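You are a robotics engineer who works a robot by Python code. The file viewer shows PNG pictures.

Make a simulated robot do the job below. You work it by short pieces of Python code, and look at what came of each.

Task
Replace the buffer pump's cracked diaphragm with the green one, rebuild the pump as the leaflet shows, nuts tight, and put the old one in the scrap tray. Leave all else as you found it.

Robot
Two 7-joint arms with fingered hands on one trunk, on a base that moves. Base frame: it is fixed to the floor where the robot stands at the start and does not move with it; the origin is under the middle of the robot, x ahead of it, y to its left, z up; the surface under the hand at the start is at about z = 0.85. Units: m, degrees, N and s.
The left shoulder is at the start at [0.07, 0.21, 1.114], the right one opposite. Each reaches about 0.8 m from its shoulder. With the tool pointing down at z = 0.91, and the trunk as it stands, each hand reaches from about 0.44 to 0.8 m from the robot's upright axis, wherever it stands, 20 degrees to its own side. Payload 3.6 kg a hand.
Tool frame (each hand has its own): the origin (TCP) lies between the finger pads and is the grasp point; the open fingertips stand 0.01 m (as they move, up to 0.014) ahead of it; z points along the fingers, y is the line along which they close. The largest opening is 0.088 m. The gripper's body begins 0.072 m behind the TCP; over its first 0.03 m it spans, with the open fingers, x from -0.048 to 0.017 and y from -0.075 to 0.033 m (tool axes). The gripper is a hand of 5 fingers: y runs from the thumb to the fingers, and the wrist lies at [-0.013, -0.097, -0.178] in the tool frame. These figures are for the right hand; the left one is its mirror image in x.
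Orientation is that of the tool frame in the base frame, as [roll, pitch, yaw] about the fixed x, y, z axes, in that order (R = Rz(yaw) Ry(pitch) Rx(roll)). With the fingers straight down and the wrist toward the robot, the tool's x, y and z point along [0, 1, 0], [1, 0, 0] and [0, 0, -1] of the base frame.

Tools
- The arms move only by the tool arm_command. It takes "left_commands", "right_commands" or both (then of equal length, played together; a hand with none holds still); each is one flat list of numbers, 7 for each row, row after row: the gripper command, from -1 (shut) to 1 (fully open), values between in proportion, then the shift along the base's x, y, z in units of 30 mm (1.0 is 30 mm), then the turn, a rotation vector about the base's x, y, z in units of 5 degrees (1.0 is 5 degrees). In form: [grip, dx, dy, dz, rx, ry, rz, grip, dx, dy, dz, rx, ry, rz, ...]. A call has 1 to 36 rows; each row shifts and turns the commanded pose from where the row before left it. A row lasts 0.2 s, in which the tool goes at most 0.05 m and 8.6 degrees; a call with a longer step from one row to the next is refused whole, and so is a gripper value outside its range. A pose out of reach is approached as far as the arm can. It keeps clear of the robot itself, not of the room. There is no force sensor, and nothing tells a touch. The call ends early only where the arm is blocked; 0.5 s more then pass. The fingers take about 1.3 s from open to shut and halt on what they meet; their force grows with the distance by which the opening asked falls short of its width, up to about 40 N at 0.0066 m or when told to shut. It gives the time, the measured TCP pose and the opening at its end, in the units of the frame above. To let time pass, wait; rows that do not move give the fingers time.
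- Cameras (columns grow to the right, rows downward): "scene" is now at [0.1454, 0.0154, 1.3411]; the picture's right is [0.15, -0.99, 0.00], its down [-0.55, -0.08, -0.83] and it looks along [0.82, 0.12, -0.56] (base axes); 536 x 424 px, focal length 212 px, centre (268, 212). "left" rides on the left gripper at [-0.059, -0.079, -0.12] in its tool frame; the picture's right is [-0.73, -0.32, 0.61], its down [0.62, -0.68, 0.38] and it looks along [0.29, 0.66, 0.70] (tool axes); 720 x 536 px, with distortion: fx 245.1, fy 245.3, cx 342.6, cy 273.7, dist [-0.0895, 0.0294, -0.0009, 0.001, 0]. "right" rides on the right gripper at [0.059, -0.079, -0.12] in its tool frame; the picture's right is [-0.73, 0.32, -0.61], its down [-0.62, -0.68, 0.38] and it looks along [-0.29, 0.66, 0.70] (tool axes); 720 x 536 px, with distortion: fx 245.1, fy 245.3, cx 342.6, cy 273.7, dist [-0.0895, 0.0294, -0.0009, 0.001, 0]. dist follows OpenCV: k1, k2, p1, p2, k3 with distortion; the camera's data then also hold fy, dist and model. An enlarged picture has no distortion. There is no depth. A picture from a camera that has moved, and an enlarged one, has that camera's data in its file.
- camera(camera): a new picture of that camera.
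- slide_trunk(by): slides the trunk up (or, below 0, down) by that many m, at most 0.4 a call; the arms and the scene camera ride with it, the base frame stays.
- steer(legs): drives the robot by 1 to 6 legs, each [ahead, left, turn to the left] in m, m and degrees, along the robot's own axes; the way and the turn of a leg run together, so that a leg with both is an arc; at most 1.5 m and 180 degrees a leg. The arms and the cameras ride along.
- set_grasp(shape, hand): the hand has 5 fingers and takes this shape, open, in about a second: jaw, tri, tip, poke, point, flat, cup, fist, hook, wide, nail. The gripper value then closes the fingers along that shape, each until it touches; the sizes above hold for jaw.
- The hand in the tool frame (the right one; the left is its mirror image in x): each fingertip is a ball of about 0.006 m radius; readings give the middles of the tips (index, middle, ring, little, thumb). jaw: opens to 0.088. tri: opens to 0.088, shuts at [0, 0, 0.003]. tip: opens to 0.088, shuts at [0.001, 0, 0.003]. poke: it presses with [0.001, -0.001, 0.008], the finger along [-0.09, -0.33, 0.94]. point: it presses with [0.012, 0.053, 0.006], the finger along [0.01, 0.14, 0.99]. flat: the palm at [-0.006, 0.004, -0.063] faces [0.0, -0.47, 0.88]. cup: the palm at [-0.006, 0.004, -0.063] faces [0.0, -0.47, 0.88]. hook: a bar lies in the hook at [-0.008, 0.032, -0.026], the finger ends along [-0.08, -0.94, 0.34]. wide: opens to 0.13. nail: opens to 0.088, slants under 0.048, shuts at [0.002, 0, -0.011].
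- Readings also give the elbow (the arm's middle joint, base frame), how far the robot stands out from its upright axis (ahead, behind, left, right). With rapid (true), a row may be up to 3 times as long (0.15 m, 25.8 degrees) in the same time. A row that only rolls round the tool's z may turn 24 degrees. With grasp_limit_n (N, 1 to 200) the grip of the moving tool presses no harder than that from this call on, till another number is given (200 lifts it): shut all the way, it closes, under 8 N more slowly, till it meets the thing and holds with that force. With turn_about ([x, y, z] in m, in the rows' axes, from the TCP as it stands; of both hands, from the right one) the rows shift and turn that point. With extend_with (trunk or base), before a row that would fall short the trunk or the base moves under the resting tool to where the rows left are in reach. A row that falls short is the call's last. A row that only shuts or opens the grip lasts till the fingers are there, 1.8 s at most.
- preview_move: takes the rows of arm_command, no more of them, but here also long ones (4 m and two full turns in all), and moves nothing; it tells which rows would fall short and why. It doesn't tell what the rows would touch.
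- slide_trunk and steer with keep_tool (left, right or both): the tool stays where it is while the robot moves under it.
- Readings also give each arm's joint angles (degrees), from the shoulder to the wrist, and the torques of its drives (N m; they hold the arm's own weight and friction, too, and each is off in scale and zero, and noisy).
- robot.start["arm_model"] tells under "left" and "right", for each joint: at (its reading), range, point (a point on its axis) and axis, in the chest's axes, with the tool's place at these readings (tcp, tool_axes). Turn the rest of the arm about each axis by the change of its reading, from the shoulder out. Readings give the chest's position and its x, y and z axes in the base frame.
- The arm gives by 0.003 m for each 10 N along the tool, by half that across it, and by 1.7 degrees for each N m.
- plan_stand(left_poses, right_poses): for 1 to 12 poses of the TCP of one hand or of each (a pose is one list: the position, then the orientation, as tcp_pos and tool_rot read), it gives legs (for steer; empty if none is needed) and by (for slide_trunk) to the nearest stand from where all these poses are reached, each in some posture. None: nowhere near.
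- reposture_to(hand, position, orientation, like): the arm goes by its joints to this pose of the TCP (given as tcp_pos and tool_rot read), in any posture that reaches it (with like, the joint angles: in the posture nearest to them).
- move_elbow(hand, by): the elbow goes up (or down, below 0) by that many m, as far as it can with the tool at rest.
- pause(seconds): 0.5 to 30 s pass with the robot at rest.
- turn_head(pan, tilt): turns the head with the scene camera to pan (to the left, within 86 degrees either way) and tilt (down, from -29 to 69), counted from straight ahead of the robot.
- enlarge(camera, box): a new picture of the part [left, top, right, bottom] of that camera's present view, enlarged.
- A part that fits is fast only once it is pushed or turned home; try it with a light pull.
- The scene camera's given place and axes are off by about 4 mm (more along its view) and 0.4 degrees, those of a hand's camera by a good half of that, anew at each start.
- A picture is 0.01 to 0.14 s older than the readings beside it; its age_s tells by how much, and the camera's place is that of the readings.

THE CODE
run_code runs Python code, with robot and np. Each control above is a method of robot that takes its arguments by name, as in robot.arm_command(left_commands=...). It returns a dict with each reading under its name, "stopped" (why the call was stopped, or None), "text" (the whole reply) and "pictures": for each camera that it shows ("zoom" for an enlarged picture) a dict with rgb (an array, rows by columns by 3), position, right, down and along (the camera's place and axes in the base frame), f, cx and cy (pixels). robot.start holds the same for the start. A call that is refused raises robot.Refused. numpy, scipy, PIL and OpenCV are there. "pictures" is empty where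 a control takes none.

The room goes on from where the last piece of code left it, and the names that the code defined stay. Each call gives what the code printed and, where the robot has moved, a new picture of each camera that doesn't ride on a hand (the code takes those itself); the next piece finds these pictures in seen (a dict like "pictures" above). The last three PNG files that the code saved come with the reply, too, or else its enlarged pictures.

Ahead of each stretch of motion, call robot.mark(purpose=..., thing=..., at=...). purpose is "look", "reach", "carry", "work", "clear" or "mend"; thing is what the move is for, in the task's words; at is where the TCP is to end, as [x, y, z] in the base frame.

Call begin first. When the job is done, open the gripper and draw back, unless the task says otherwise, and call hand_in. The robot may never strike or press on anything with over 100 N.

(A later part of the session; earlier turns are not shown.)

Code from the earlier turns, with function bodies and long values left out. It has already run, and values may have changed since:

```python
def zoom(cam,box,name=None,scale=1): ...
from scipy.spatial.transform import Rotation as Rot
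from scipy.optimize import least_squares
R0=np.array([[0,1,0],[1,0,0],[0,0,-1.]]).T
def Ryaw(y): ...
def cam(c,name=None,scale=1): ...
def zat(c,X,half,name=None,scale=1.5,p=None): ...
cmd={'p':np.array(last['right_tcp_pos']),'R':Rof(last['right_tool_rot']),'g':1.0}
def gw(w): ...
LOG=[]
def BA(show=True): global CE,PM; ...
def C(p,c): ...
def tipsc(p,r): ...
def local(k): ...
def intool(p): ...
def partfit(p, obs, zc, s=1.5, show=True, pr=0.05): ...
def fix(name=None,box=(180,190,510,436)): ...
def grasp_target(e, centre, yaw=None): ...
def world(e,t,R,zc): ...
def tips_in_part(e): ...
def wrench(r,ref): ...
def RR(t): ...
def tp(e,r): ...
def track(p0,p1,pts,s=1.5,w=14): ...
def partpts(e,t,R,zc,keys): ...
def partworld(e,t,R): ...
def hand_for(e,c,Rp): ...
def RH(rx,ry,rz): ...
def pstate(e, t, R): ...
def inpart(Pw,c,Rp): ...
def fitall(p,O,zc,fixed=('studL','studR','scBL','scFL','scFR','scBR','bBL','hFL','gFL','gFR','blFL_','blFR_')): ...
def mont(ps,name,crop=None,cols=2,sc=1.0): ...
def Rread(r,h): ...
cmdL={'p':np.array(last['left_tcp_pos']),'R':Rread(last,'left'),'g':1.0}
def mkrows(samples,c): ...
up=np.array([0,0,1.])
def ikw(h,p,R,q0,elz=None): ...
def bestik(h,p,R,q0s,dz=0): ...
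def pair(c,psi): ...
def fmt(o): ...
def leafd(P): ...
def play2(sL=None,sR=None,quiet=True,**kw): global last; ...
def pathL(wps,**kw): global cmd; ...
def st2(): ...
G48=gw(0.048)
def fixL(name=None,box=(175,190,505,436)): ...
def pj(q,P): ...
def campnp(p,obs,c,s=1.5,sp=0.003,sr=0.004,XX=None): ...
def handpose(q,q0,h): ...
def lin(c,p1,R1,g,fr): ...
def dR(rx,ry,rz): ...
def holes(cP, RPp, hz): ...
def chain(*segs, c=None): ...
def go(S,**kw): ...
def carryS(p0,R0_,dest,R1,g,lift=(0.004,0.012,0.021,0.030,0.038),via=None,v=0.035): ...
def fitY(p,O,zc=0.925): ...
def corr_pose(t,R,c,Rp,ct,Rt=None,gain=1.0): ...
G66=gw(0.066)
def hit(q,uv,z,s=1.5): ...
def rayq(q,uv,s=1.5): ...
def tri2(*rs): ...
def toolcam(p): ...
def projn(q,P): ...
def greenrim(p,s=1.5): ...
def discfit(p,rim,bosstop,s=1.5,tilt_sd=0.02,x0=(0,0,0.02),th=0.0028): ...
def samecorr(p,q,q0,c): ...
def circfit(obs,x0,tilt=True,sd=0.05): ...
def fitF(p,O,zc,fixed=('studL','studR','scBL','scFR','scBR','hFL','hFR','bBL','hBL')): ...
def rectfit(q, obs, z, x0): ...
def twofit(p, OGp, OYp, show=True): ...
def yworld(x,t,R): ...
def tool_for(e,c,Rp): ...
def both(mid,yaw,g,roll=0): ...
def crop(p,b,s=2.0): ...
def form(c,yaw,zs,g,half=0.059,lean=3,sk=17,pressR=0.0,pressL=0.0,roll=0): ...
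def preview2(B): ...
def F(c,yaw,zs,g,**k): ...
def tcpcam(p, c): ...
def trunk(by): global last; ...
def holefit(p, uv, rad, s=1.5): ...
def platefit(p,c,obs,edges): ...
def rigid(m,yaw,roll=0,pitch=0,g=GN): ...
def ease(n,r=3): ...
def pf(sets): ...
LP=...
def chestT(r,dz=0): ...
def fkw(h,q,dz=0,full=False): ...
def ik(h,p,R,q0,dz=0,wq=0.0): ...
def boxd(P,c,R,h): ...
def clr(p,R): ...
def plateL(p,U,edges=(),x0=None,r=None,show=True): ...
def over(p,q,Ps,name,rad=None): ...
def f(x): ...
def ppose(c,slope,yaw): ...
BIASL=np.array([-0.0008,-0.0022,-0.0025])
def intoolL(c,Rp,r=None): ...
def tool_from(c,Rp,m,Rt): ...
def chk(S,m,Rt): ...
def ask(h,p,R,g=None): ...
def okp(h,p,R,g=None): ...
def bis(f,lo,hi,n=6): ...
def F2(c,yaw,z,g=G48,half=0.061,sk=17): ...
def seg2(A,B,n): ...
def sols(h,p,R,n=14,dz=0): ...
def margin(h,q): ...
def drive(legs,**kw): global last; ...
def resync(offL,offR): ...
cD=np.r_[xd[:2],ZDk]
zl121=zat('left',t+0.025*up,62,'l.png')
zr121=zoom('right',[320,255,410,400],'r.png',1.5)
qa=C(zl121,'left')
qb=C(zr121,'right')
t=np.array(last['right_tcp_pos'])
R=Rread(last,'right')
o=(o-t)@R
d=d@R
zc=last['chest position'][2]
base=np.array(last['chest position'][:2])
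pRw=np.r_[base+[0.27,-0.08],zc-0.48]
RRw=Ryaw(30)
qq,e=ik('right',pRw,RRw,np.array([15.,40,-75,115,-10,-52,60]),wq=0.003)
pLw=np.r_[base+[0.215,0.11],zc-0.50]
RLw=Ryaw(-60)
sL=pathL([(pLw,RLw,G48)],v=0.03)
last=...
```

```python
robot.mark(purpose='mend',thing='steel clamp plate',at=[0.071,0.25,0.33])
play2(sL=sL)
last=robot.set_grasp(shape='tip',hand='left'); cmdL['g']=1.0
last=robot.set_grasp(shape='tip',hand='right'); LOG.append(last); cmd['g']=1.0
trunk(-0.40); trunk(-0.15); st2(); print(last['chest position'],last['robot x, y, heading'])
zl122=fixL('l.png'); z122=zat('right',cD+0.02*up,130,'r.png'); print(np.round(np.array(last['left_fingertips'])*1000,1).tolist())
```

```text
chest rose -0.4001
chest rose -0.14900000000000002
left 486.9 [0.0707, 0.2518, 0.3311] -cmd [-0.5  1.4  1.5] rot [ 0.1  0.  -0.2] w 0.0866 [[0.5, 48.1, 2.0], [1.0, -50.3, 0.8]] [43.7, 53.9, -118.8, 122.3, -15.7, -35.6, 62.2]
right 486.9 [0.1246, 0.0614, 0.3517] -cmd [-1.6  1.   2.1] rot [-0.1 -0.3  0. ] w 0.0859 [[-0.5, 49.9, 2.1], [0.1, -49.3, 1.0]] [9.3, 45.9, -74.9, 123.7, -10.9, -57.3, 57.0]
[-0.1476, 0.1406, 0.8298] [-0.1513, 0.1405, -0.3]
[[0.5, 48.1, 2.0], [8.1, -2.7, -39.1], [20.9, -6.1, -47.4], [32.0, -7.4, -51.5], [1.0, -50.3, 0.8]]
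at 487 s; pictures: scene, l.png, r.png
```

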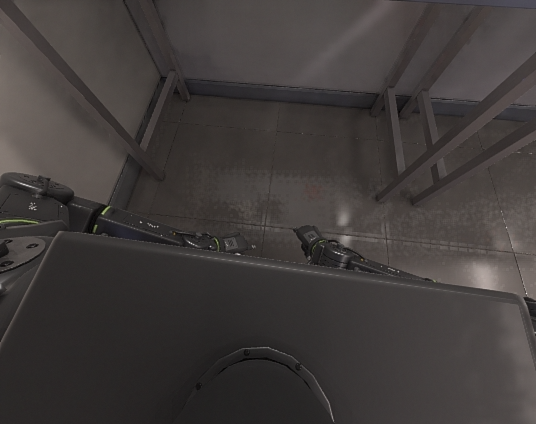

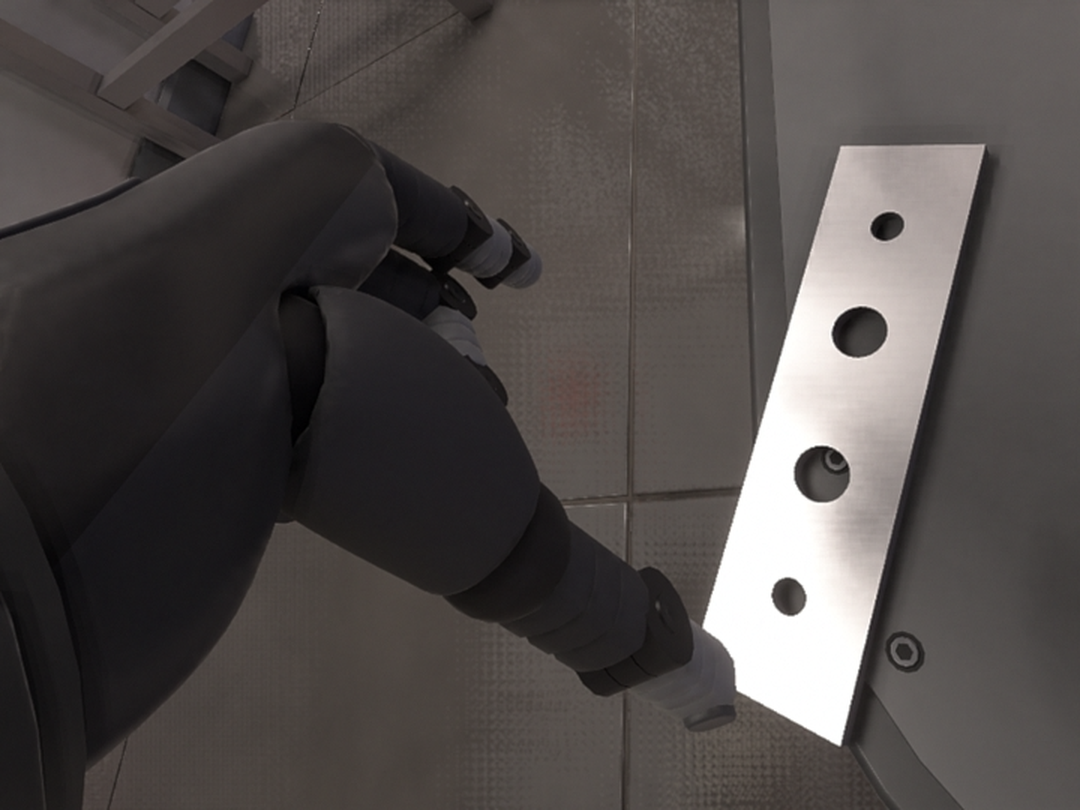

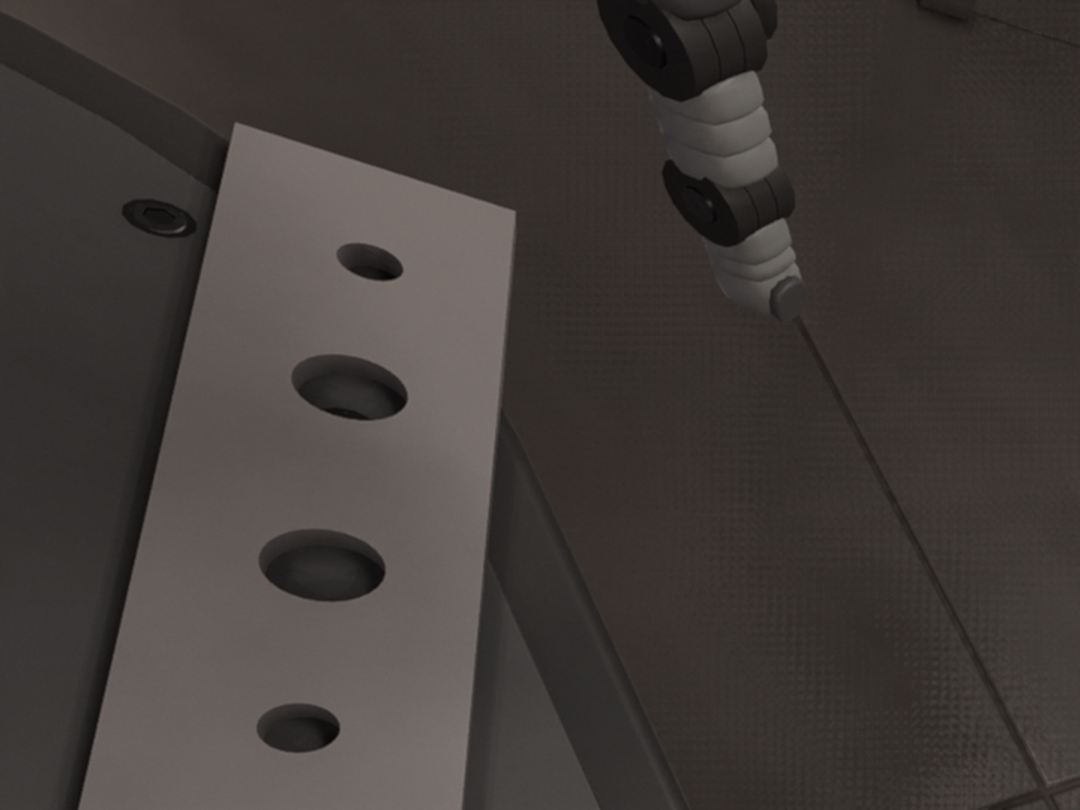

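```python
base=np.array([-0.1468,0.1405])
U122={'B':(842,745),'C':(841,145),'D':(985,144),'h1':(789,596),'h2':(822,473),'h3':(859,331),'h4':(887,226)}
cK,RK=plateL(zl122,U122,x0=np.r_[cD+0.0057*up,0,0,-0.34]); print(Rot.from_matrix(RK).as_euler('xyz',degrees=True))
qb=C(z122,'right'); UB={'A':(516,210),'B':(235,123),'h1':(370,262),'h2':(349,387),'h3':(321,565),'h4':(298,727)}
print('R',min(((rectfit(qb,[(LP[k],u) for k,u in UB.items()],z,[0.05,0.22,-20]),round(z,4)) for z in np.arange(0.24,0.27,0.0005)),key=lambda a:a[0][1]))
def pvL(S): return robot.preview_move(left_commands=mkrows(S,cmdL))['text'].split('\n')[0]
for z in(0.265,0.260,0.255,0.25): print(z,pvL([(np.r_[base+[0.17,0.09],0.30],RLw,1.0),(np.r_[base+[0.17,0.09],z],RLw,1.0)]))
tipI=np.array([0.0005,0.0481,0.002])
def probe(r,a,z):
    R=Ryaw(a-180+120)@Rot.from_euler('x',25,degrees=True).as_matrix(); P=np.r_[base+r*np.array([np.cos(np.radians(a)),np.sin(np.radians(a))]),z]
    p=P-R@tipI
    return 'every row' in pvL([(p+0.04*up,R,1.0),(p,R,1.0)])
for a in(10,25,45): print(a,[round(bis(lambda r:probe(r,a,z),0.19,0.34,7),4) for z in(0.25,0.244)])
```

```text
rms 0.35 centre [0.0418 0.2268 0.2494] tips in plate frame [[56.5, 1.8, 79.0], [23.6, 40.6, 120.7], [-17.5, 66.5, 81.4]]
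[ -0.1947  -0.6161 -19.3512]
R ((array([  0.0433,   0.229 , -19.3888]), np.float64(0.9024157540115726)), np.float64(0.253))
0.265 every row is in reach
0.26 every row is in reach
0.255 left hand would fall short: row 2 (row 2: the arm would meet the robot's body; short by 0.004 m and 0.0 degrees; no clear posture reaches the last pose from here; it does with the base -0.1 m ahead and 0.0 to the left; with extend_with the robot looks for a place from which the rows are in reach)
0.25 left hand would fall short: row 2 (row 2: the arm would meet the robot's body; short by 0.01 m and 0.0 degrees; no clear posture reaches the last pose from here; it does with the base -0.1 m ahead and 0.0 to the left; with extend_with the robot looks for a place from which the rows are in reach)
10 [0.2744, 0.2767]
25 [0.2744, 0.2755]
45 [0.2744, 0.2767]
at 487 s; pictures: scene
```

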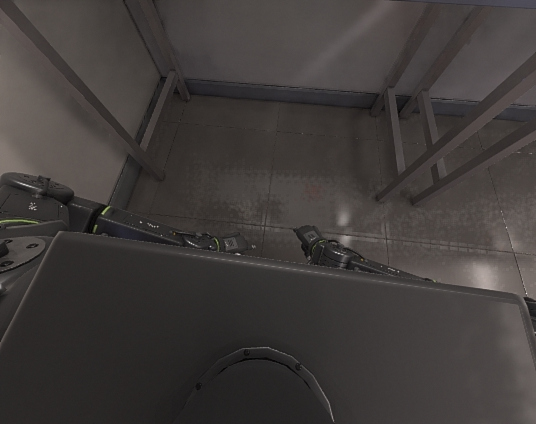

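```python
ZK=0.249; VT=np.array([0,0.0012,-0.0086])
def Rz_(a): return Rot.from_euler('z',a,degrees=True).as_matrix()
def Rx_(a): return Rot.from_euler('x',a,degrees=True).as_matrix()
def hand(P,pyaw,tilt,skew,g,depth=0.0):
    R=Rz_(pyaw)@Rx_(tilt)@Rz_(skew)@R0; return (np.array(P)-R@(VT-[0,0,depth]),R,g)
def under(G,psi,al,y): return np.r_[G,ZK]+Rz_(psi-90)@Rx_(al)@np.array([0,y+0.0775,0])
G0=base+[0.176,0.020]; GV=gw(0.0325); GVR=gw(0.0315); G52=gw(0.052)
curL=(cmdL['p'],cmdL['R'],1.0); curR=(cmd['p'],cmd['R'],1.0)
L1=hand(under(G0,53.4,0,0.058),-36.6,0,-20,G52); L1h=(L1[0]+0.03*up,L1[1],G52)
def Lat(psi,al): return hand(under(G0,psi,al,0.058),psi-90,al/3,-20,GV)
R1=hand(under(G0,80,30,-0.038),-10,15,15,G52,depth=-0.003); R1h=(R1[0]+0.05*up,R1[1],G52)
print('right TCP',R1[0]-np.r_[base,0],'left',Lat(80,30)[0]-np.r_[base,0])
PL_=under(G0,80,30,0.058)
def level(Pl,psi,al,tl,tr): return (hand(Pl,psi-90,tl,-20,GV),hand(Pl-Rz_(psi-90)@Rx_(al)@np.array([0,0.096,0]),psi-90,tr,15,GVR))
key=[(curL,curR),(L1h,curR),(L1,curR),(Lat(55,6),curR),(Lat(65,18),curR),(Lat(80,30),curR),(Lat(80,30),R1h),(Lat(80,30),R1),level(PL_,80,15,5,15),level(PL_,80,0,0,15),level(np.r_[base+[0.33,0.14],0.38],87,0,0,15),level(np.r_[base+[0.465,0.13],0.445],91,0,0,15)]
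B=[];idx=[]
for a,b in zip(key[:-1],key[1:]): B+=seg2(a,b,3); idx.append(len(B))
print(idx); print(preview2(B))
```

```text
right TCP [0.181  0.055  0.2633] left [0.1956 0.1376 0.3084]
[3, 6, 9, 12, 15, 18, 21, 24, 27, 30, 33]
every row is in reach
left fingertips at the last pose, as now bent (base frame): [[0.363, 0.256, 0.435], [0.317, 0.281, 0.476], [0.319, 0.294, 0.484], [0.321, 0.304, 0.489], [0.27, 0.289, 0.436]]
right fingertips at the last pose, as now bent (base frame): [[0.367, 0.19, 0.438], [0.318, 0.159, 0.474], [0.319, 0.143, 0.477], [0.32, 0.133, 0.479], [0.27, 0.163, 0.433]]
at 487 s; pictures: scene
```

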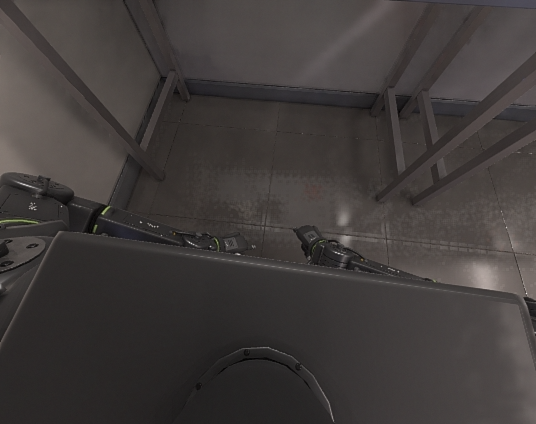

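```python
Rdr=Ryaw(-57)@Rot.from_euler('x',-14,degrees=True).as_matrix()
tI=np.array([0.0005,0.0322,0.003]); tT=np.array([0,-0.033,0.002])
if (Rdr@tT)[2]<(Rdr@tI)[2]: Rdr=Ryaw(-57)@Rot.from_euler('x',14,degrees=True).as_matrix()
print((Rdr@tT)[2]-(Rdr@tI)[2])
H2=np.array([0.0478,0.2470,0.2578]); pI=H2-Rdr@tI
robot.mark(purpose='mend',thing='steel clamp plate',at=[float(v) for v in np.round(pI,3)])
S=pathL([(pI+0.03*up,Rdr,G52),(pI+0.010*up,Rdr,G52)],v=0.018,w=6,rnd=0.015)
print(pvL(S+[(pI,Rdr,G52)])); play2(sL=S)
zl123=fixL('l.png'); z123=zat('right',H2,70,'r.png'); st2(); print(np.round(np.array(last['left_fingertips'])*1000,1).tolist())
```

```text
0.016743603319374332
every row is in reach
left 488.8 [0.03, 0.2764, 0.2777] -cmd [-0.8  4.1 -0.8] rot [ 0.1  0.1 -0.1] w 0.0521 [[1.0, 31.2, 3.9], [0.4, -32.1, 2.9]] [41.4, 46.4, -122.9, 115.8, -5.9, -45.7, 61.1]
right 488.8 [0.1257, 0.0592, 0.3499] -cmd [-0.5 -1.2  0.3] rot [-0.1 -0.3  0. ] w 0.0859 [[-0.5, 49.9, 2.1], [0.1, -49.3, 1.0]] [9.4, 45.9, -74.8, 123.5, -10.8, -57.3, 57.0]
[[1.0, 31.2, 3.9], [6.1, -3.5, -39.9], [20.6, -5.7, -45.8], [30.3, -6.6, -51.5], [0.4, -32.1, 2.9]]
at 489 s; pictures: scene, l.png, r.png
```

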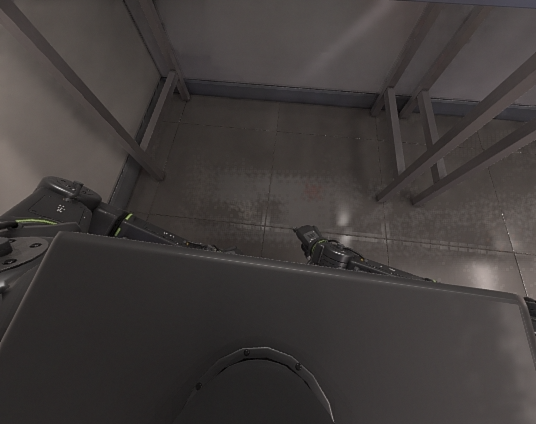

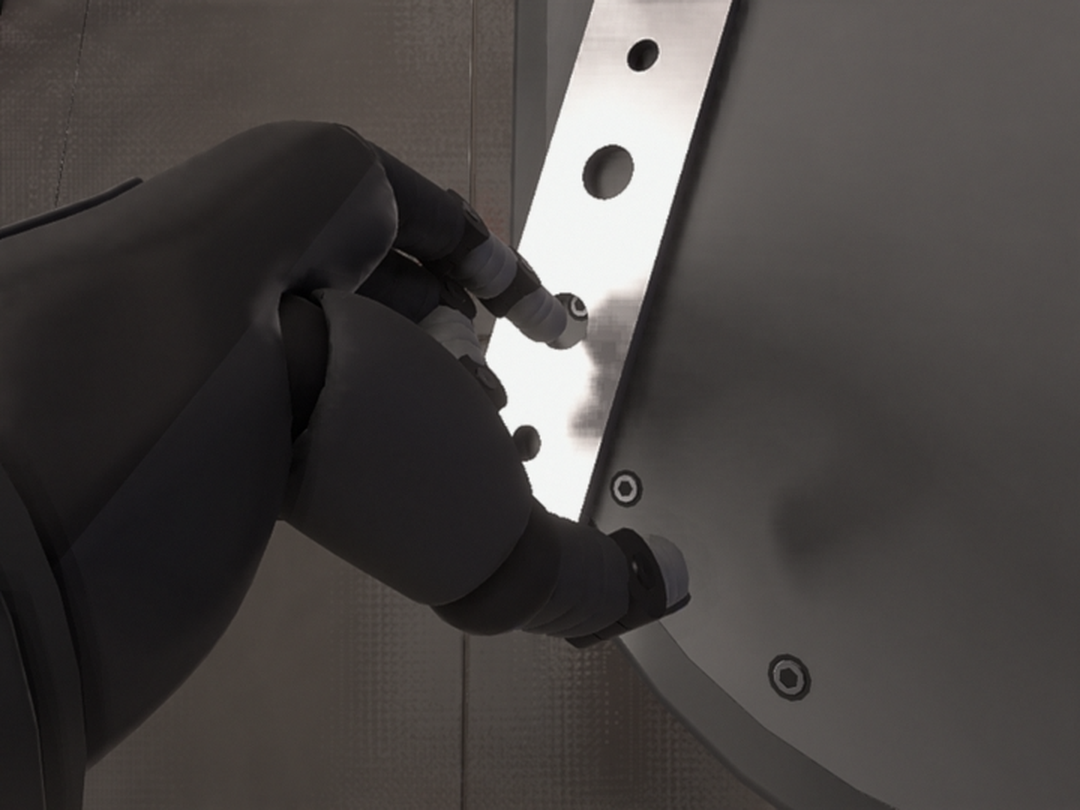

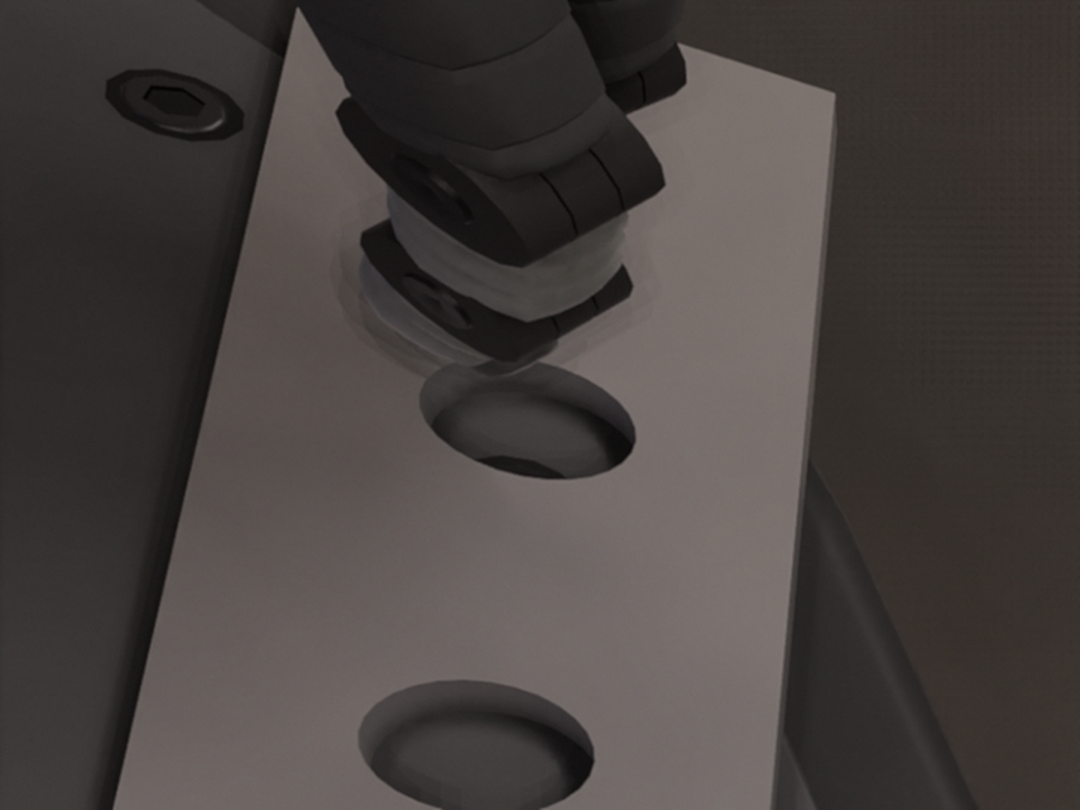

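```python
t=np.array(last['left_tcp_pos']); R=Rread(last,'left'); ball=t+R@np.array(last['left_fingertips'][0])
ql=C(zl123,'left'); qr=C(z123,'right')
bl=min(((rectfit(ql,[(LP['h2'],(562,320)),(LP['h3'],(608,171)),(LP['h4'],(642,55)),(LP['h1'],(524,443))],z,[0.04,0.22,-20]),round(z,4)) for z in np.arange(0.245,0.265,0.0005)),key=lambda a:a[0][1])
br=min(((rectfit(qr,[(LP['h2'],(527,419)),(LP['h3'],(476,745)),(LP['A'],(835,93)),(LP['B'],(297,6))],z,[0.04,0.22,-20]),round(z,4)) for z in np.arange(0.245,0.265,0.0005)),key=lambda a:a[0][1])
print(bl,br,ball)
for b in(bl,br): print('hole - ball',np.round((np.r_[b[0][0][:2],b[1]]+Rz_(b[0][0][2])@np.array(LP['h2'])-ball)*1000,1))
print('at z=.2545',np.round((hit(ql,(562,320),0.2545)-ball)*1000,1),np.round((hit(qr,(527,419),0.2545)-ball)*1000,1),'tri',np.round((tri2(rayq(ql,(562,320)),rayq(qr,(527,419)))[0]-ball)*1000,1))
```

```text
((array([  0.0411,   0.2276, -19.3782]), np.float64(0.5974320607836381)), np.float64(0.2525)) ((array([  0.0444,   0.2341, -19.0536]), np.float64(20.95357875521026)), np.float64(0.245)) [0.0468 0.2523 0.2663]
hole - ball [  1.   -6.1 -13.8]
hole - ball [  4.1   0.5 -21.3]
at z=.2545 [ -0.3  -5.7 -11.8] [  3.8  -5.2 -11.8] tri [  2.4  -5.4 -13.1]
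at 489 s; pictures: none, as the robot has not moved
```

```python
p0=cmdL['p'].copy(); dn=0.0112
while 'every row' not in pvL([(p0+[0.0015,-0.0055,-dn],Rdr,G52),(p0+[0.02,-0.009,-dn],Rdr,G52)]): dn-=0.0004
print(dn); p1=p0+[0.0015,-0.0055,-dn]
robot.mark(purpose='mend',thing='steel clamp plate',at=[0.073,0.262,0.267])
play2(sL=[(p0+[0.001,-0.004,-0.002],Rdr,G52),(p0+[0.0015,-0.0055,-0.006],Rdr,G52),(p1,Rdr,G52)]+[(p1+np.array([0.022,-0.0045,0])*f,Rdr,G52) for f in ease(5,2)])
zl124=fixL('l.png'); z124=zat('right',H2+[0.02,-0.01,0],120,'r.png'); st2()
```

```text
0.0112
left 491.4 [0.0551, 0.2619, 0.2714] -cmd [ 0.8 -0.4  4.1] rot [-0.1 -0.1 -0.2] w 0.0541 [[1.0, 31.2, 3.9], [-0.1, -32.8, 3.0]] [43.0, 43.4, -121.5, 112.0, -1.6, -43.6, 59.6]
right 491.4 [0.1257, 0.0591, 0.3498] -cmd [-0.5 -1.3  0.2] rot [-0.1 -0.3  0. ] w 0.0859 [[-0.5, 49.9, 2.1], [0.1, -49.3, 1.0]] [9.4, 45.9, -74.8, 123.5, -10.8, -57.3, 57.0]
at 491 s; pictures: scene, l.png, r.png
```

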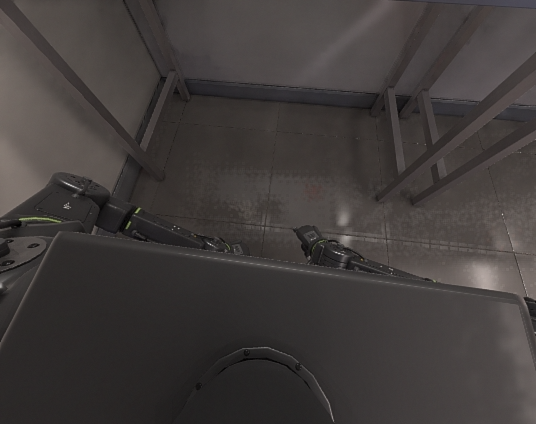

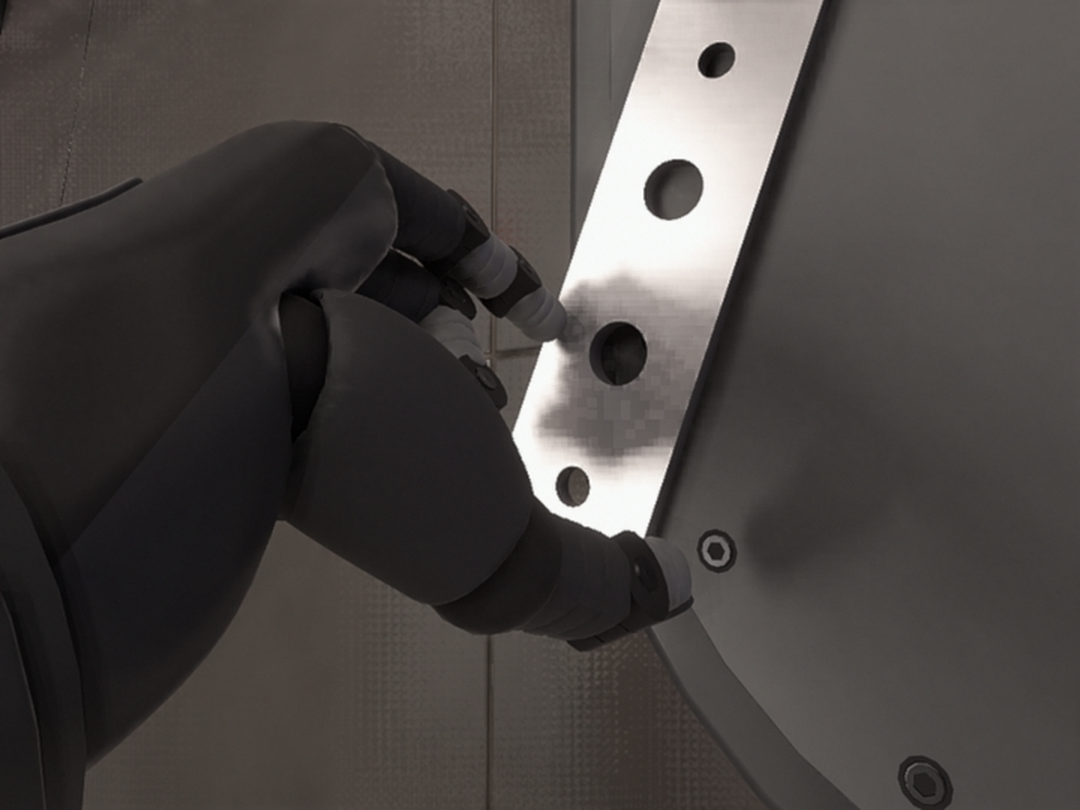

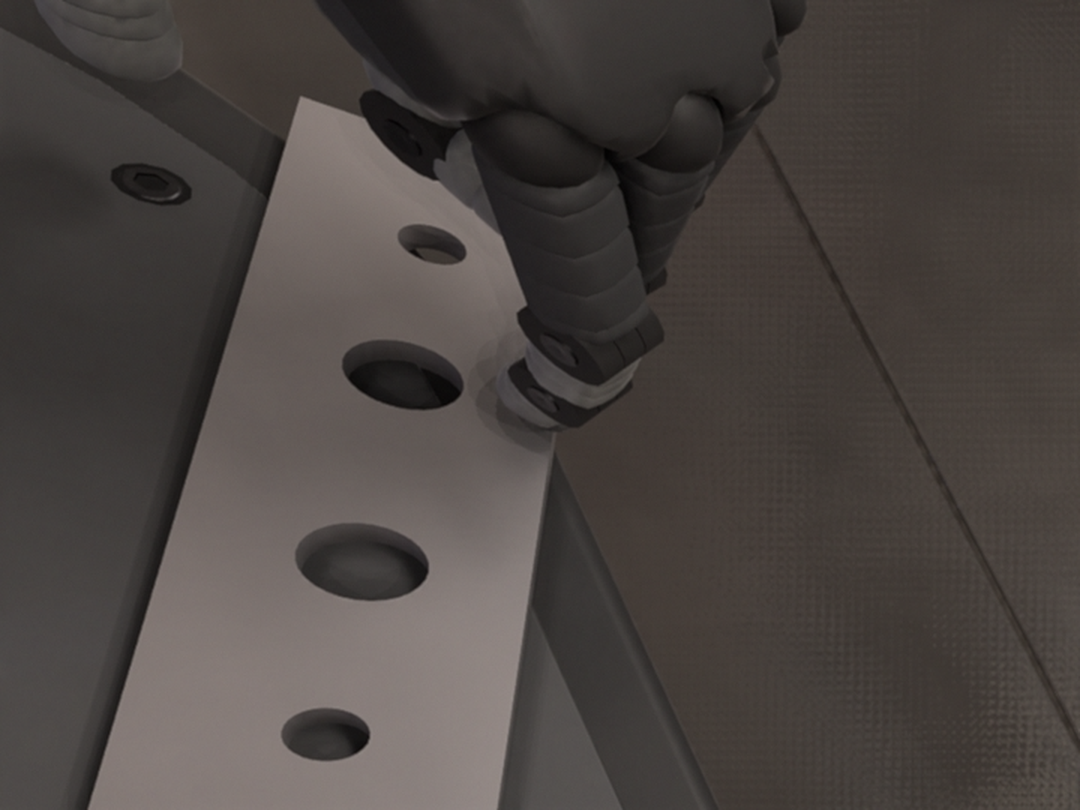

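```python
import inspect
print(LP, BIASL, CE)
ps=cam('scene','s.png',2); pl=cam('left','l.png',1.5); pr=cam('right','r.png',1.5)
```

```text
{'A': (0.0199, 0.0775, 0), 'B': (-0.0199, 0.0775, 0), 'C': (0.0199, -0.0775, 0), 'D': (-0.0199, -0.0775, 0), 'h1': (0, 0.0518, 0), 'h2': (0, 0.0198, 0), 'h3': (0, -0.0198, 0), 'h4': (0, -0.0518, 0)} [-0.0008 -0.0022 -0.0025] {'right': array([-0.0001,  0.    ,  0.0032,  0.0035,  0.    ,  0.0017]), 'scene': array([ 0.004 , -0.0057, -0.0113, -0.0022,  0.002 ,  0.0053]), 'left': array([ 0.0006, -0.0015,  0.0021,  0.0018, -0.0023,  0.0008])}
at 491 s; pictures: s.png, l.png, r.png
```

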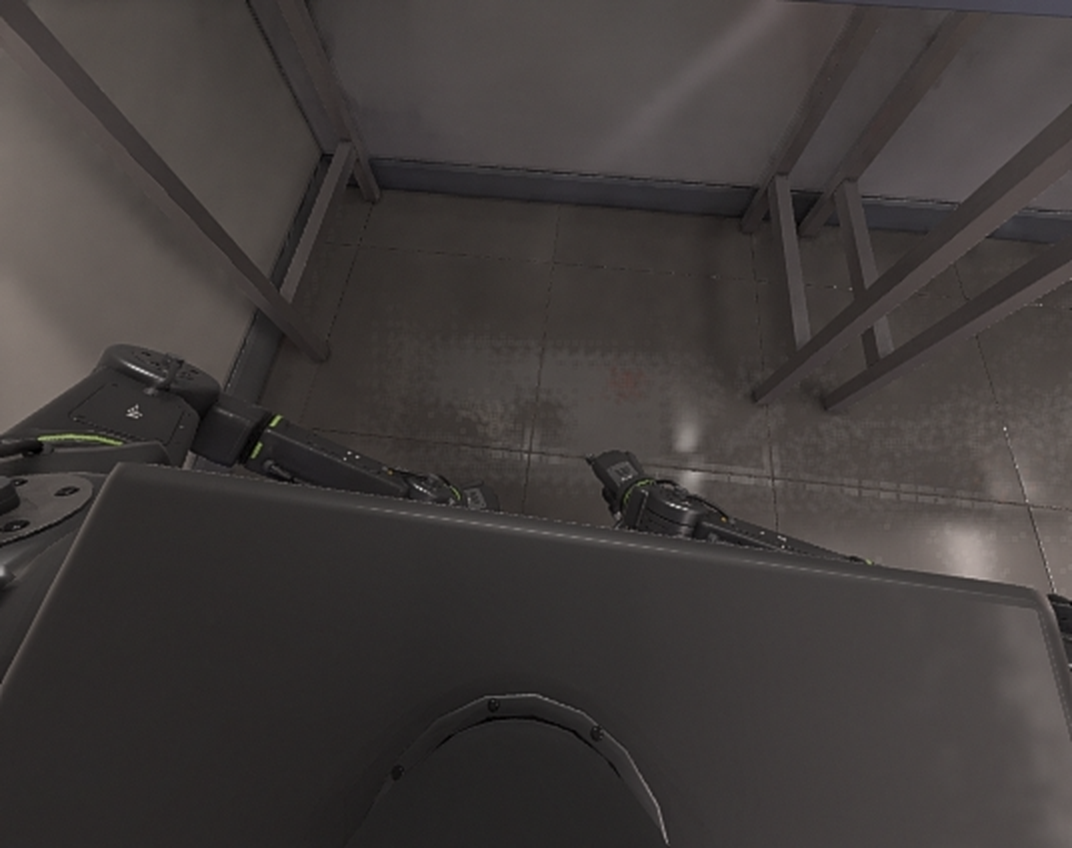

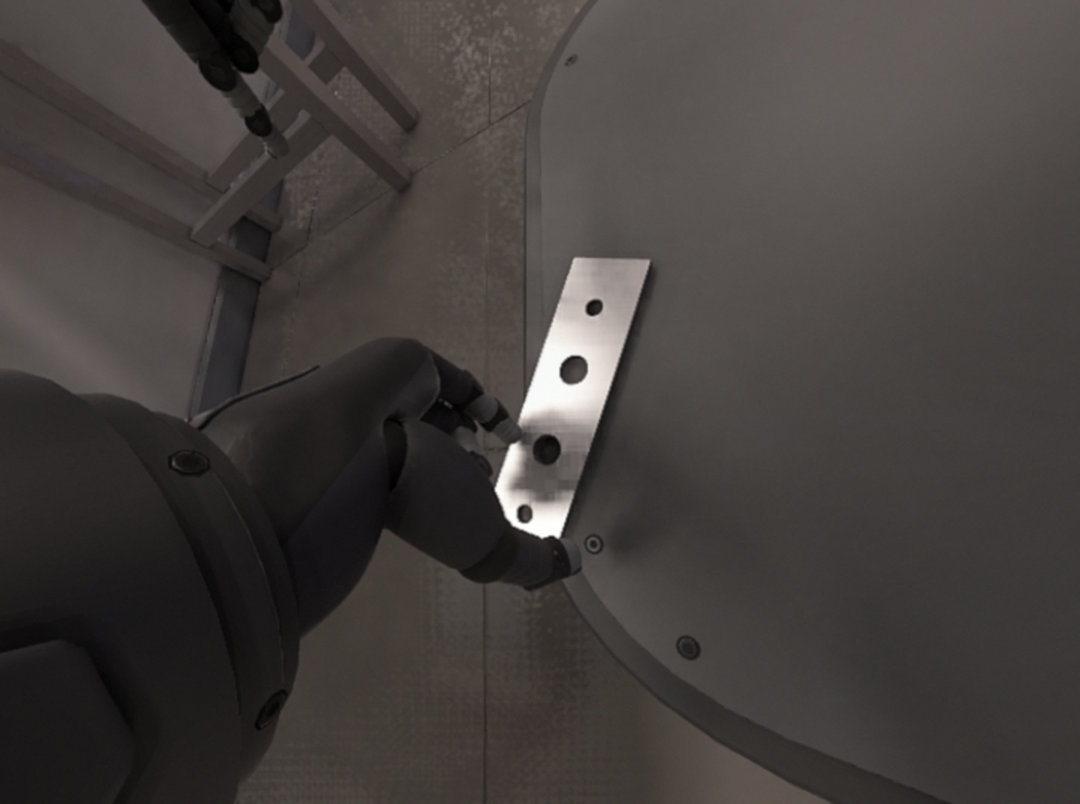

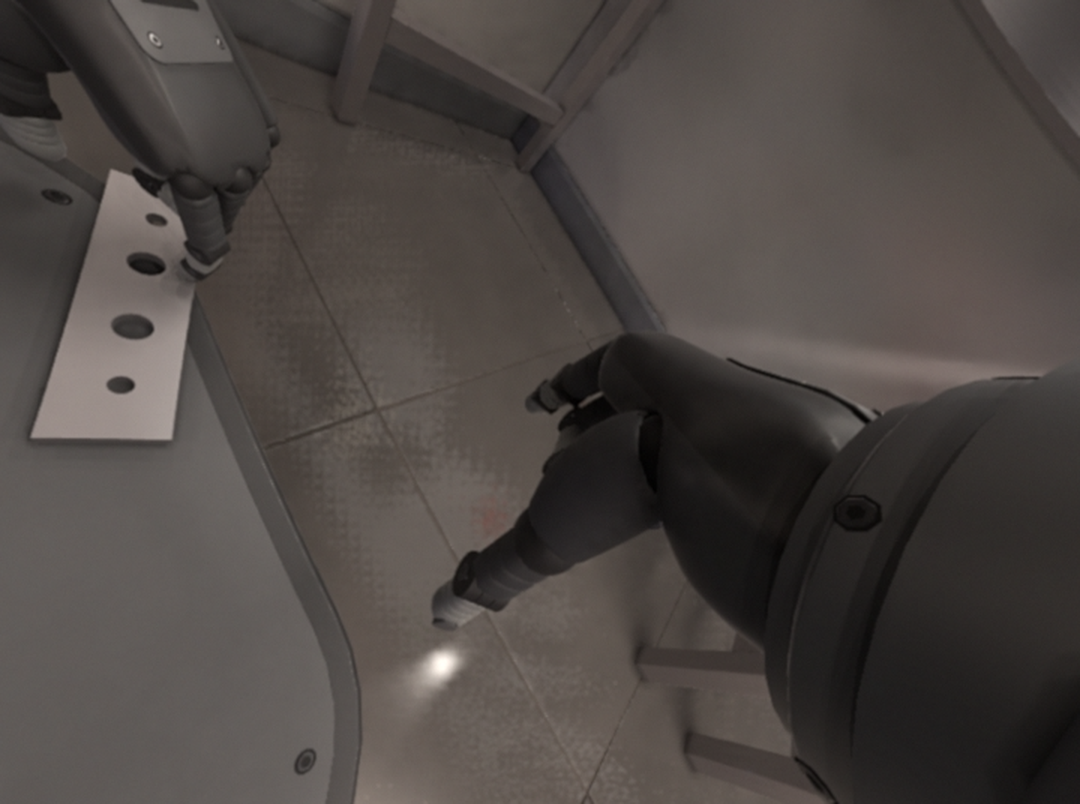

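```python
zl=zoom('left',[290,160,480,380],'zl.png',1.5)
zr=zoom('right',[0,90,270,310],'zr.png',1.5)
print(zl['rgb'].shape,zr['rgb'].shape)
```

```text
(540, 720, 3) (540, 720, 3)
at 491 s; pictures: zl.png, zr.png
```

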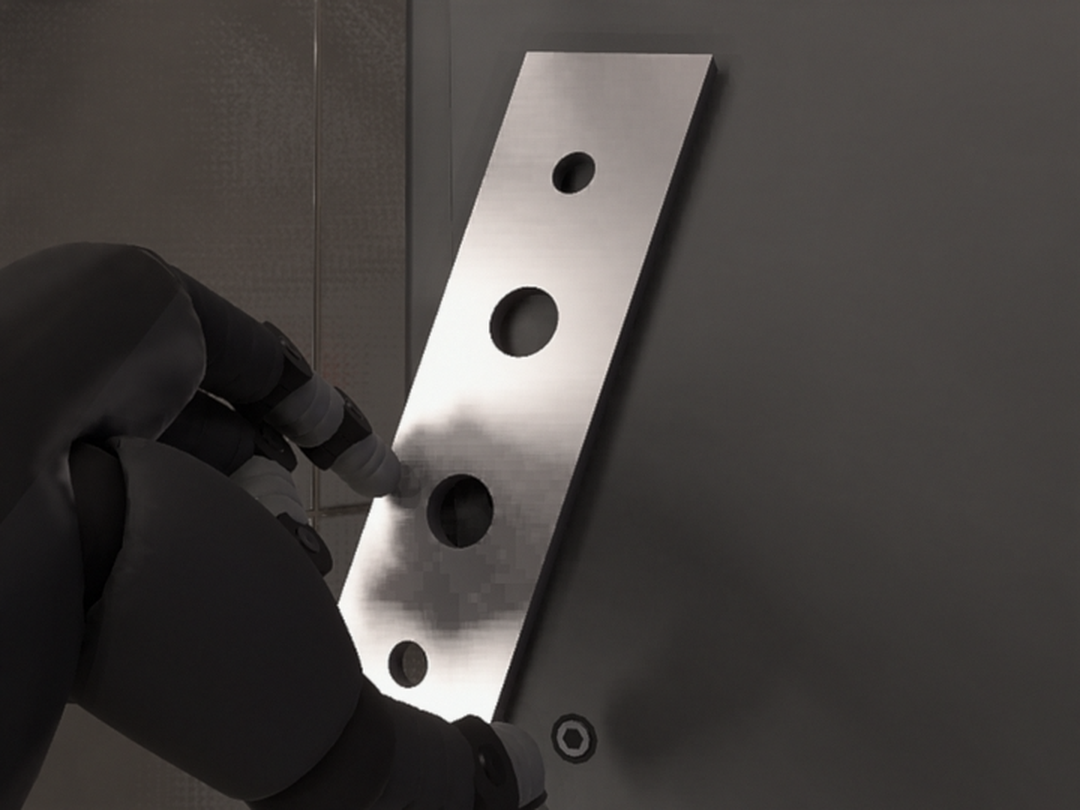

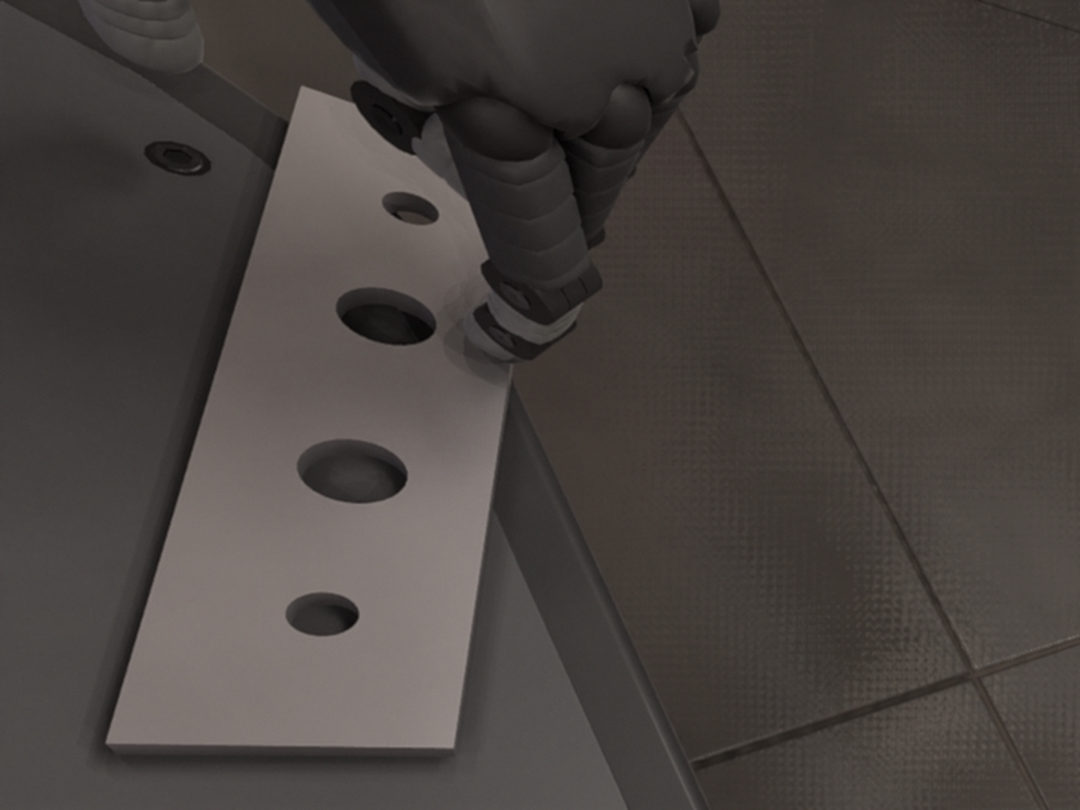

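```python
UL={'h1':(408,664),'h2':(461,511),'h3':(524,322),'h4':(574,173),'C':(527,52),'D':(712,55)}
UR={'h1':(410,208),'h2':(386,316),'h3':(352,471),'h4':(322,614),'C':(455,748),'D':(106,744),'B':(302,86)}
def fitP(sets,x0=None):
    def f(x):
        Rp=Rot.from_rotvec(x[3:]).as_matrix(); o=[]
        for q,U in sets:
            for k,u in U.items(): o+=list(pj(q,x[:3]+Rp@np.array(LP[k]))*1.5-np.array(u))
        return o
    s=least_squares(f,x0 if x0 is not None else np.r_[0.045,0.228,0.2545,0,0,-0.34],x_scale=[1e-3]*3+[1e-2]*3); Rp=Rot.from_rotvec(s.x[3:]).as_matrix()
    print('rms',round(float(np.sqrt(np.mean(s.fun**2))),2),'top centre',np.round(s.x[:3],4),'rpy',np.round(Rot.from_matrix(Rp).as_euler('xyz',degrees=True),2))
    return s.x[:3],Rp
qL=C(zl,'left');qR=C(zr,'right')
a=fitP([(qL,UL)]);b=fitP([(qR,UR)]);c_=fitP([(qL,UL),(qR,UR)])
t=np.array(last['left_tcp_pos']);R=Rread(last,'left');tips=t+np.array(last['left_fingertips'])@R.T
print(tips)
for cc,Rp in(a,b,c_): print(np.round((tips[0]-cc)@Rp*1000,1))
for r in LOG[-6:]: print(r['time'],r['left_tcp_pos'],r['left_tool_rot'],r['left_joint torques'],r['left_joint angles'])
print(base)
```

```text
rms 0.44 top centre [0.0465 0.225  0.2523] rpy [ -0.35   0.42 -21.71]
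rms 0.85 top centre [0.0485 0.2274 0.2547] rpy [ -0.18  -0.43 -21.73]
rms 6.27 top centre [0.0477 0.2264 0.2543] rpy [ -0.39   1.15 -21.71]
[[0.0718 0.2378 0.2601]
 [0.0636 0.26   0.311 ]
 [0.0754 0.2685 0.3172]
 [0.0838 0.2733 0.323 ]
 [0.0374 0.2892 0.2764]]
[18.7 21.2  8.1]
[17.8 18.2  5.4]
[18.1 19.5  6.4]
477.4 [0.0716, 0.2526, 0.8788] [-179.9, 0.1, 29.8] [4.93, 3.57, 2.57, 2.28, -0.48, -0.01, 0.04] [43.0, 54.0, -118.1, 122.1, -15.6, -35.4, 61.7]
479.3 [0.0716, 0.2526, 0.8788] [-179.8, 0.1, 29.8] [5.45, 3.28, 2.33, 2.47, -0.42, -0.05, 0.04] [43.0, 54.0, -118.1, 122.1, -15.5, -35.4, 61.7]
484.6 [0.0705, 0.2525, 0.4802] [-179.9, 0.1, 29.8] [5.74, 3.26, 2.16, 2.61, -0.39, -0.1, 0.03] [43.5, 53.8, -118.7, 122.1, -15.9, -35.5, 62.3]
486.9 [0.0707, 0.2518, 0.3311] [-179.9, 0.0, 29.8] [4.91, 2.56, 2.55, 2.3, -0.51, 0.0, 0.06] [43.7, 53.9, -118.8, 122.3, -15.7, -35.6, 62.2]
488.8 [0.03, 0.2764, 0.2777] [-165.9, 0.0, 32.9] [5.68, 2.08, 1.75, 2.16, -0.42, -0.17, 0.04] [41.4, 46.4, -122.9, 115.8, -5.9, -45.7, 61.1]
491.4 [0.0551, 0.2619, 0.2714] [-166.1, 0.0, 32.8] [5.16, 2.69, 1.87, 0.49, -0.28, -0.38, 0.02] [43.0, 43.4, -121.5, 112.0, -1.6, -43.6, 59.6]
[-0.1468  0.1405]
at 491 s; pictures: none, as the robot has not moved
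```

```python
from scipy.optimize import minimize
def pushsim(c,psi,y0,head,dist,mu=0.35,ds=0.001):
    c=np.array(c,float); th=np.radians(psi-90)
    gx,gy=np.meshgrid(np.linspace(-.017,.017,6),np.linspace(-.074,.074,21)); Gp=np.c_[gx.ravel(),gy.ravel()]
    y=y0; d=np.array([np.cos(np.radians(head)),np.sin(np.radians(head))])
    for k in range(int(dist/ds)):
        M=np.array([[np.cos(th),-np.sin(th)],[np.sin(th),np.cos(th)]])
        W=c+Gp@M.T; ok=np.linalg.norm(W-base,axis=1)<0.267; P=Gp[ok]
        A=np.c_[np.ones(len(P)),P]; w=A@np.linalg.solve(A.T@A,[1,0,0]); w=np.maximum(w,0)
        a=np.array([-0.0199,y]); v=M.T@d
        def diss(z):
            om,s=z; vel=np.array([v[0],v[1]+s])+om*np.c_[-(P[:,1]-a[1]),P[:,0]-a[0]]
            return (w*np.sqrt((vel**2).sum(1)+1e-6)).sum()+mu*0.8*np.sqrt(s*s+1e-6)
        om,s=minimize(diss,[0,0],method='Nelder-Mead',options=dict(xatol=1e-3,fatol=1e-7,initial_simplex=[[0,0],[3,0],[0,.1]])).x
        vc=np.array([v[0],v[1]+s])+om*np.array([a[1],-a[0]])
        c=c+M@vc*ds; th+=om*ds; y-=s*ds
    return c,np.degrees(th)+90,y
def radii(c,psi,y=0.058,skew=-20):
    u=np.array([np.cos(np.radians(psi)),np.sin(np.radians(psi))]); e=np.array([np.cos(np.radians(psi-90+skew)),np.sin(np.radians(psi-90+skew))])
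    m=c[:2]-base+y*u
    return np.round([np.linalg.norm(m+s*e) for s in(-.032,-.0223,.0223,.032)],4)
c0=np.array([0.0478,0.2273])
for y0 in(-0.004,0.0,0.004,0.008,0.015):
    for head in(-5,-15):
        c1,ps1,y1=pushsim(c0,68.3,y0,head,0.028)
        print(y0,head,np.round(c1-base,4),round(ps1,1),round(y1,4),'rC',round(np.linalg.norm(c1-base),4),radii(c1,ps1))
```

```text
-0.004 -5 [0.2217 0.0814] 59.8 -0.0039 rC 0.2362 [0.2783 0.2795 0.2888 0.2917]
-0.004 -15 [0.222  0.0823] 76.1 -0.004 rC 0.2367 [0.2613 0.2647 0.284  0.2889]
0.0 -5 [0.2189 0.0784] 49.9 0.0006 rC 0.2325 [0.2836 0.2834 0.2867 0.2883]
0.0 -15 [0.2199 0.0761] 57.1 0.0 rC 0.2327 [0.2765 0.2774 0.2856 0.2883]
0.004 -5 [0.2172 0.0786] 48.1 0.0047 rC 0.231 [0.2837 0.2832 0.2853 0.2867]
0.004 -15 [0.2173 0.0747] 50.0 0.004 rC 0.2298 [0.2802 0.2801 0.2839 0.2856]
0.008 -5 [0.2157 0.0791] 47.5 0.0088 rC 0.2298 [0.2833 0.2827 0.2842 0.2854]
0.008 -15 [0.2157 0.0751] 48.5 0.008 rC 0.2285 [0.2803 0.28   0.2827 0.2842]
0.015 -5 [0.2133 0.0803] 47.2 0.016 rC 0.2279 [0.2821 0.2814 0.2823 0.2835]
0.015 -15 [0.2134 0.0763] 47.9 0.015 rC 0.2267 [0.2795 0.279  0.281  0.2824]
at 491 s; pictures: none, as the robot has not moved
```

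```python
def uv2(a): return np.array([np.cos(np.radians(a)),np.sin(np.radians(a))])
th0=-21.7
T0=c0+uv2(th0)*(-0.0199-0.012)+uv2(th0+90)*0.002
T1=T0+uv2(-5)*0.035
for yw,gg,hw in((-50,G66,0.0395),(-57,G66,0.0395)):
    Rh=Ryaw(yw)
    def tc(T,z): return np.r_[T+uv2(yw)*hw,z]
    S=pathL([(cmdL['p']+[0,0,0.018],cmdL['R'],cmdL['g']),(tc(T0,0.279),Rh,gg),(tc(T0,0.2598),Rh,gg)],v=0.012,w=5,rnd=0.008)
    S+= [(tc(T0+(T1-T0)*f,0.2598),Rh,gg) for f in ease(11,2)]
    print(yw,len(S),robot.preview_move(left_commands=mkrows(S,cmdL))['text'])
    print(tc(T0,0),tc(T1,0))
print(np.round(Ryaw(-57),3))
```

```text
-50 21 every row is in reach
left fingertips at the last pose, as now bent (base frame): [[0.099, 0.186, 0.258], [0.083, 0.216, 0.302], [0.092, 0.227, 0.308], [0.098, 0.234, 0.314], [0.058, 0.235, 0.259]]
[0.0443 0.2107 0.    ] [0.0792 0.2076 0.    ]
-57 21 every row is in reach
left fingertips at the last pose, as now bent (base frame): [[0.092, 0.18, 0.258], [0.08, 0.213, 0.302], [0.09, 0.223, 0.308], [0.097, 0.228, 0.314], [0.058, 0.234, 0.259]]
[0.0404 0.2078 0.    ] [0.0753 0.2048 0.    ]
[[ 0.839  0.545  0.   ]
 [ 0.545 -0.839  0.   ]
 [ 0.     0.    -1.   ]]
at 491 s; pictures: scene
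```

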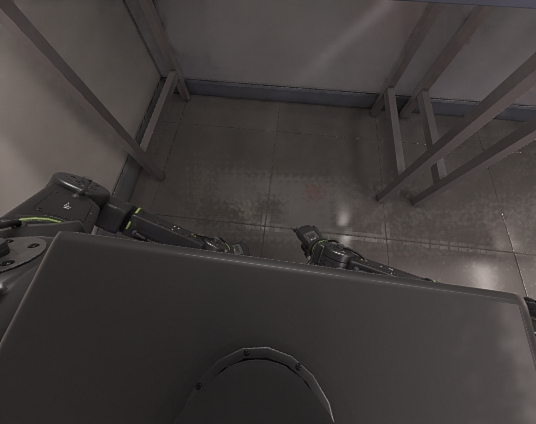

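```python
import re,ast
def truecmd(h,n=8):
    c=cmdL if h=='left' else cmd
    tips=np.array(last[h+'_fingertips']); acc=[]
    for k in range(n):
        d=np.array([0,0,0.01])+(k/n)*0.001
        t=robot.preview_move(**{h+'_commands':[float(c['g'])]+list(map(float,d/0.03))+[0,0,0]})['text']
        P=np.array(ast.literal_eval(re.search(r'base frame\): (\[\[.*?\]\])',t).group(1)))
        acc.append(P-d)
    P=np.mean(acc,0)
    Rr,_=Rot.align_vectors(P-P.mean(0),tips-tips.mean(0))
    p=(P-tips@c['R'].T).mean(0)
    print(h,'true-cmd mm',np.round((p-c['p'])*1000,1),'rot',np.round(np.degrees(Rot.from_matrix(Rr.as_matrix()@c['R'].T).as_rotvec()),2),'reading-true',np.round((np.array(last[h+'_tcp_pos'])-p)*1000,1))
    return p
pLt=truecmd('left'); pRt=truecmd('right')
```

```text
left true-cmd mm [0.2 1.5 2.5] rot [-0.3   0.42 -0.69] reading-true [ 0.6 -2.   1.6]
right true-cmd mm [ 0.  -0.1  0.1] rot [0.37 0.34 0.4 ] reading-true [-0.5 -1.2  0.1]
at 491 s; pictures: scene
```

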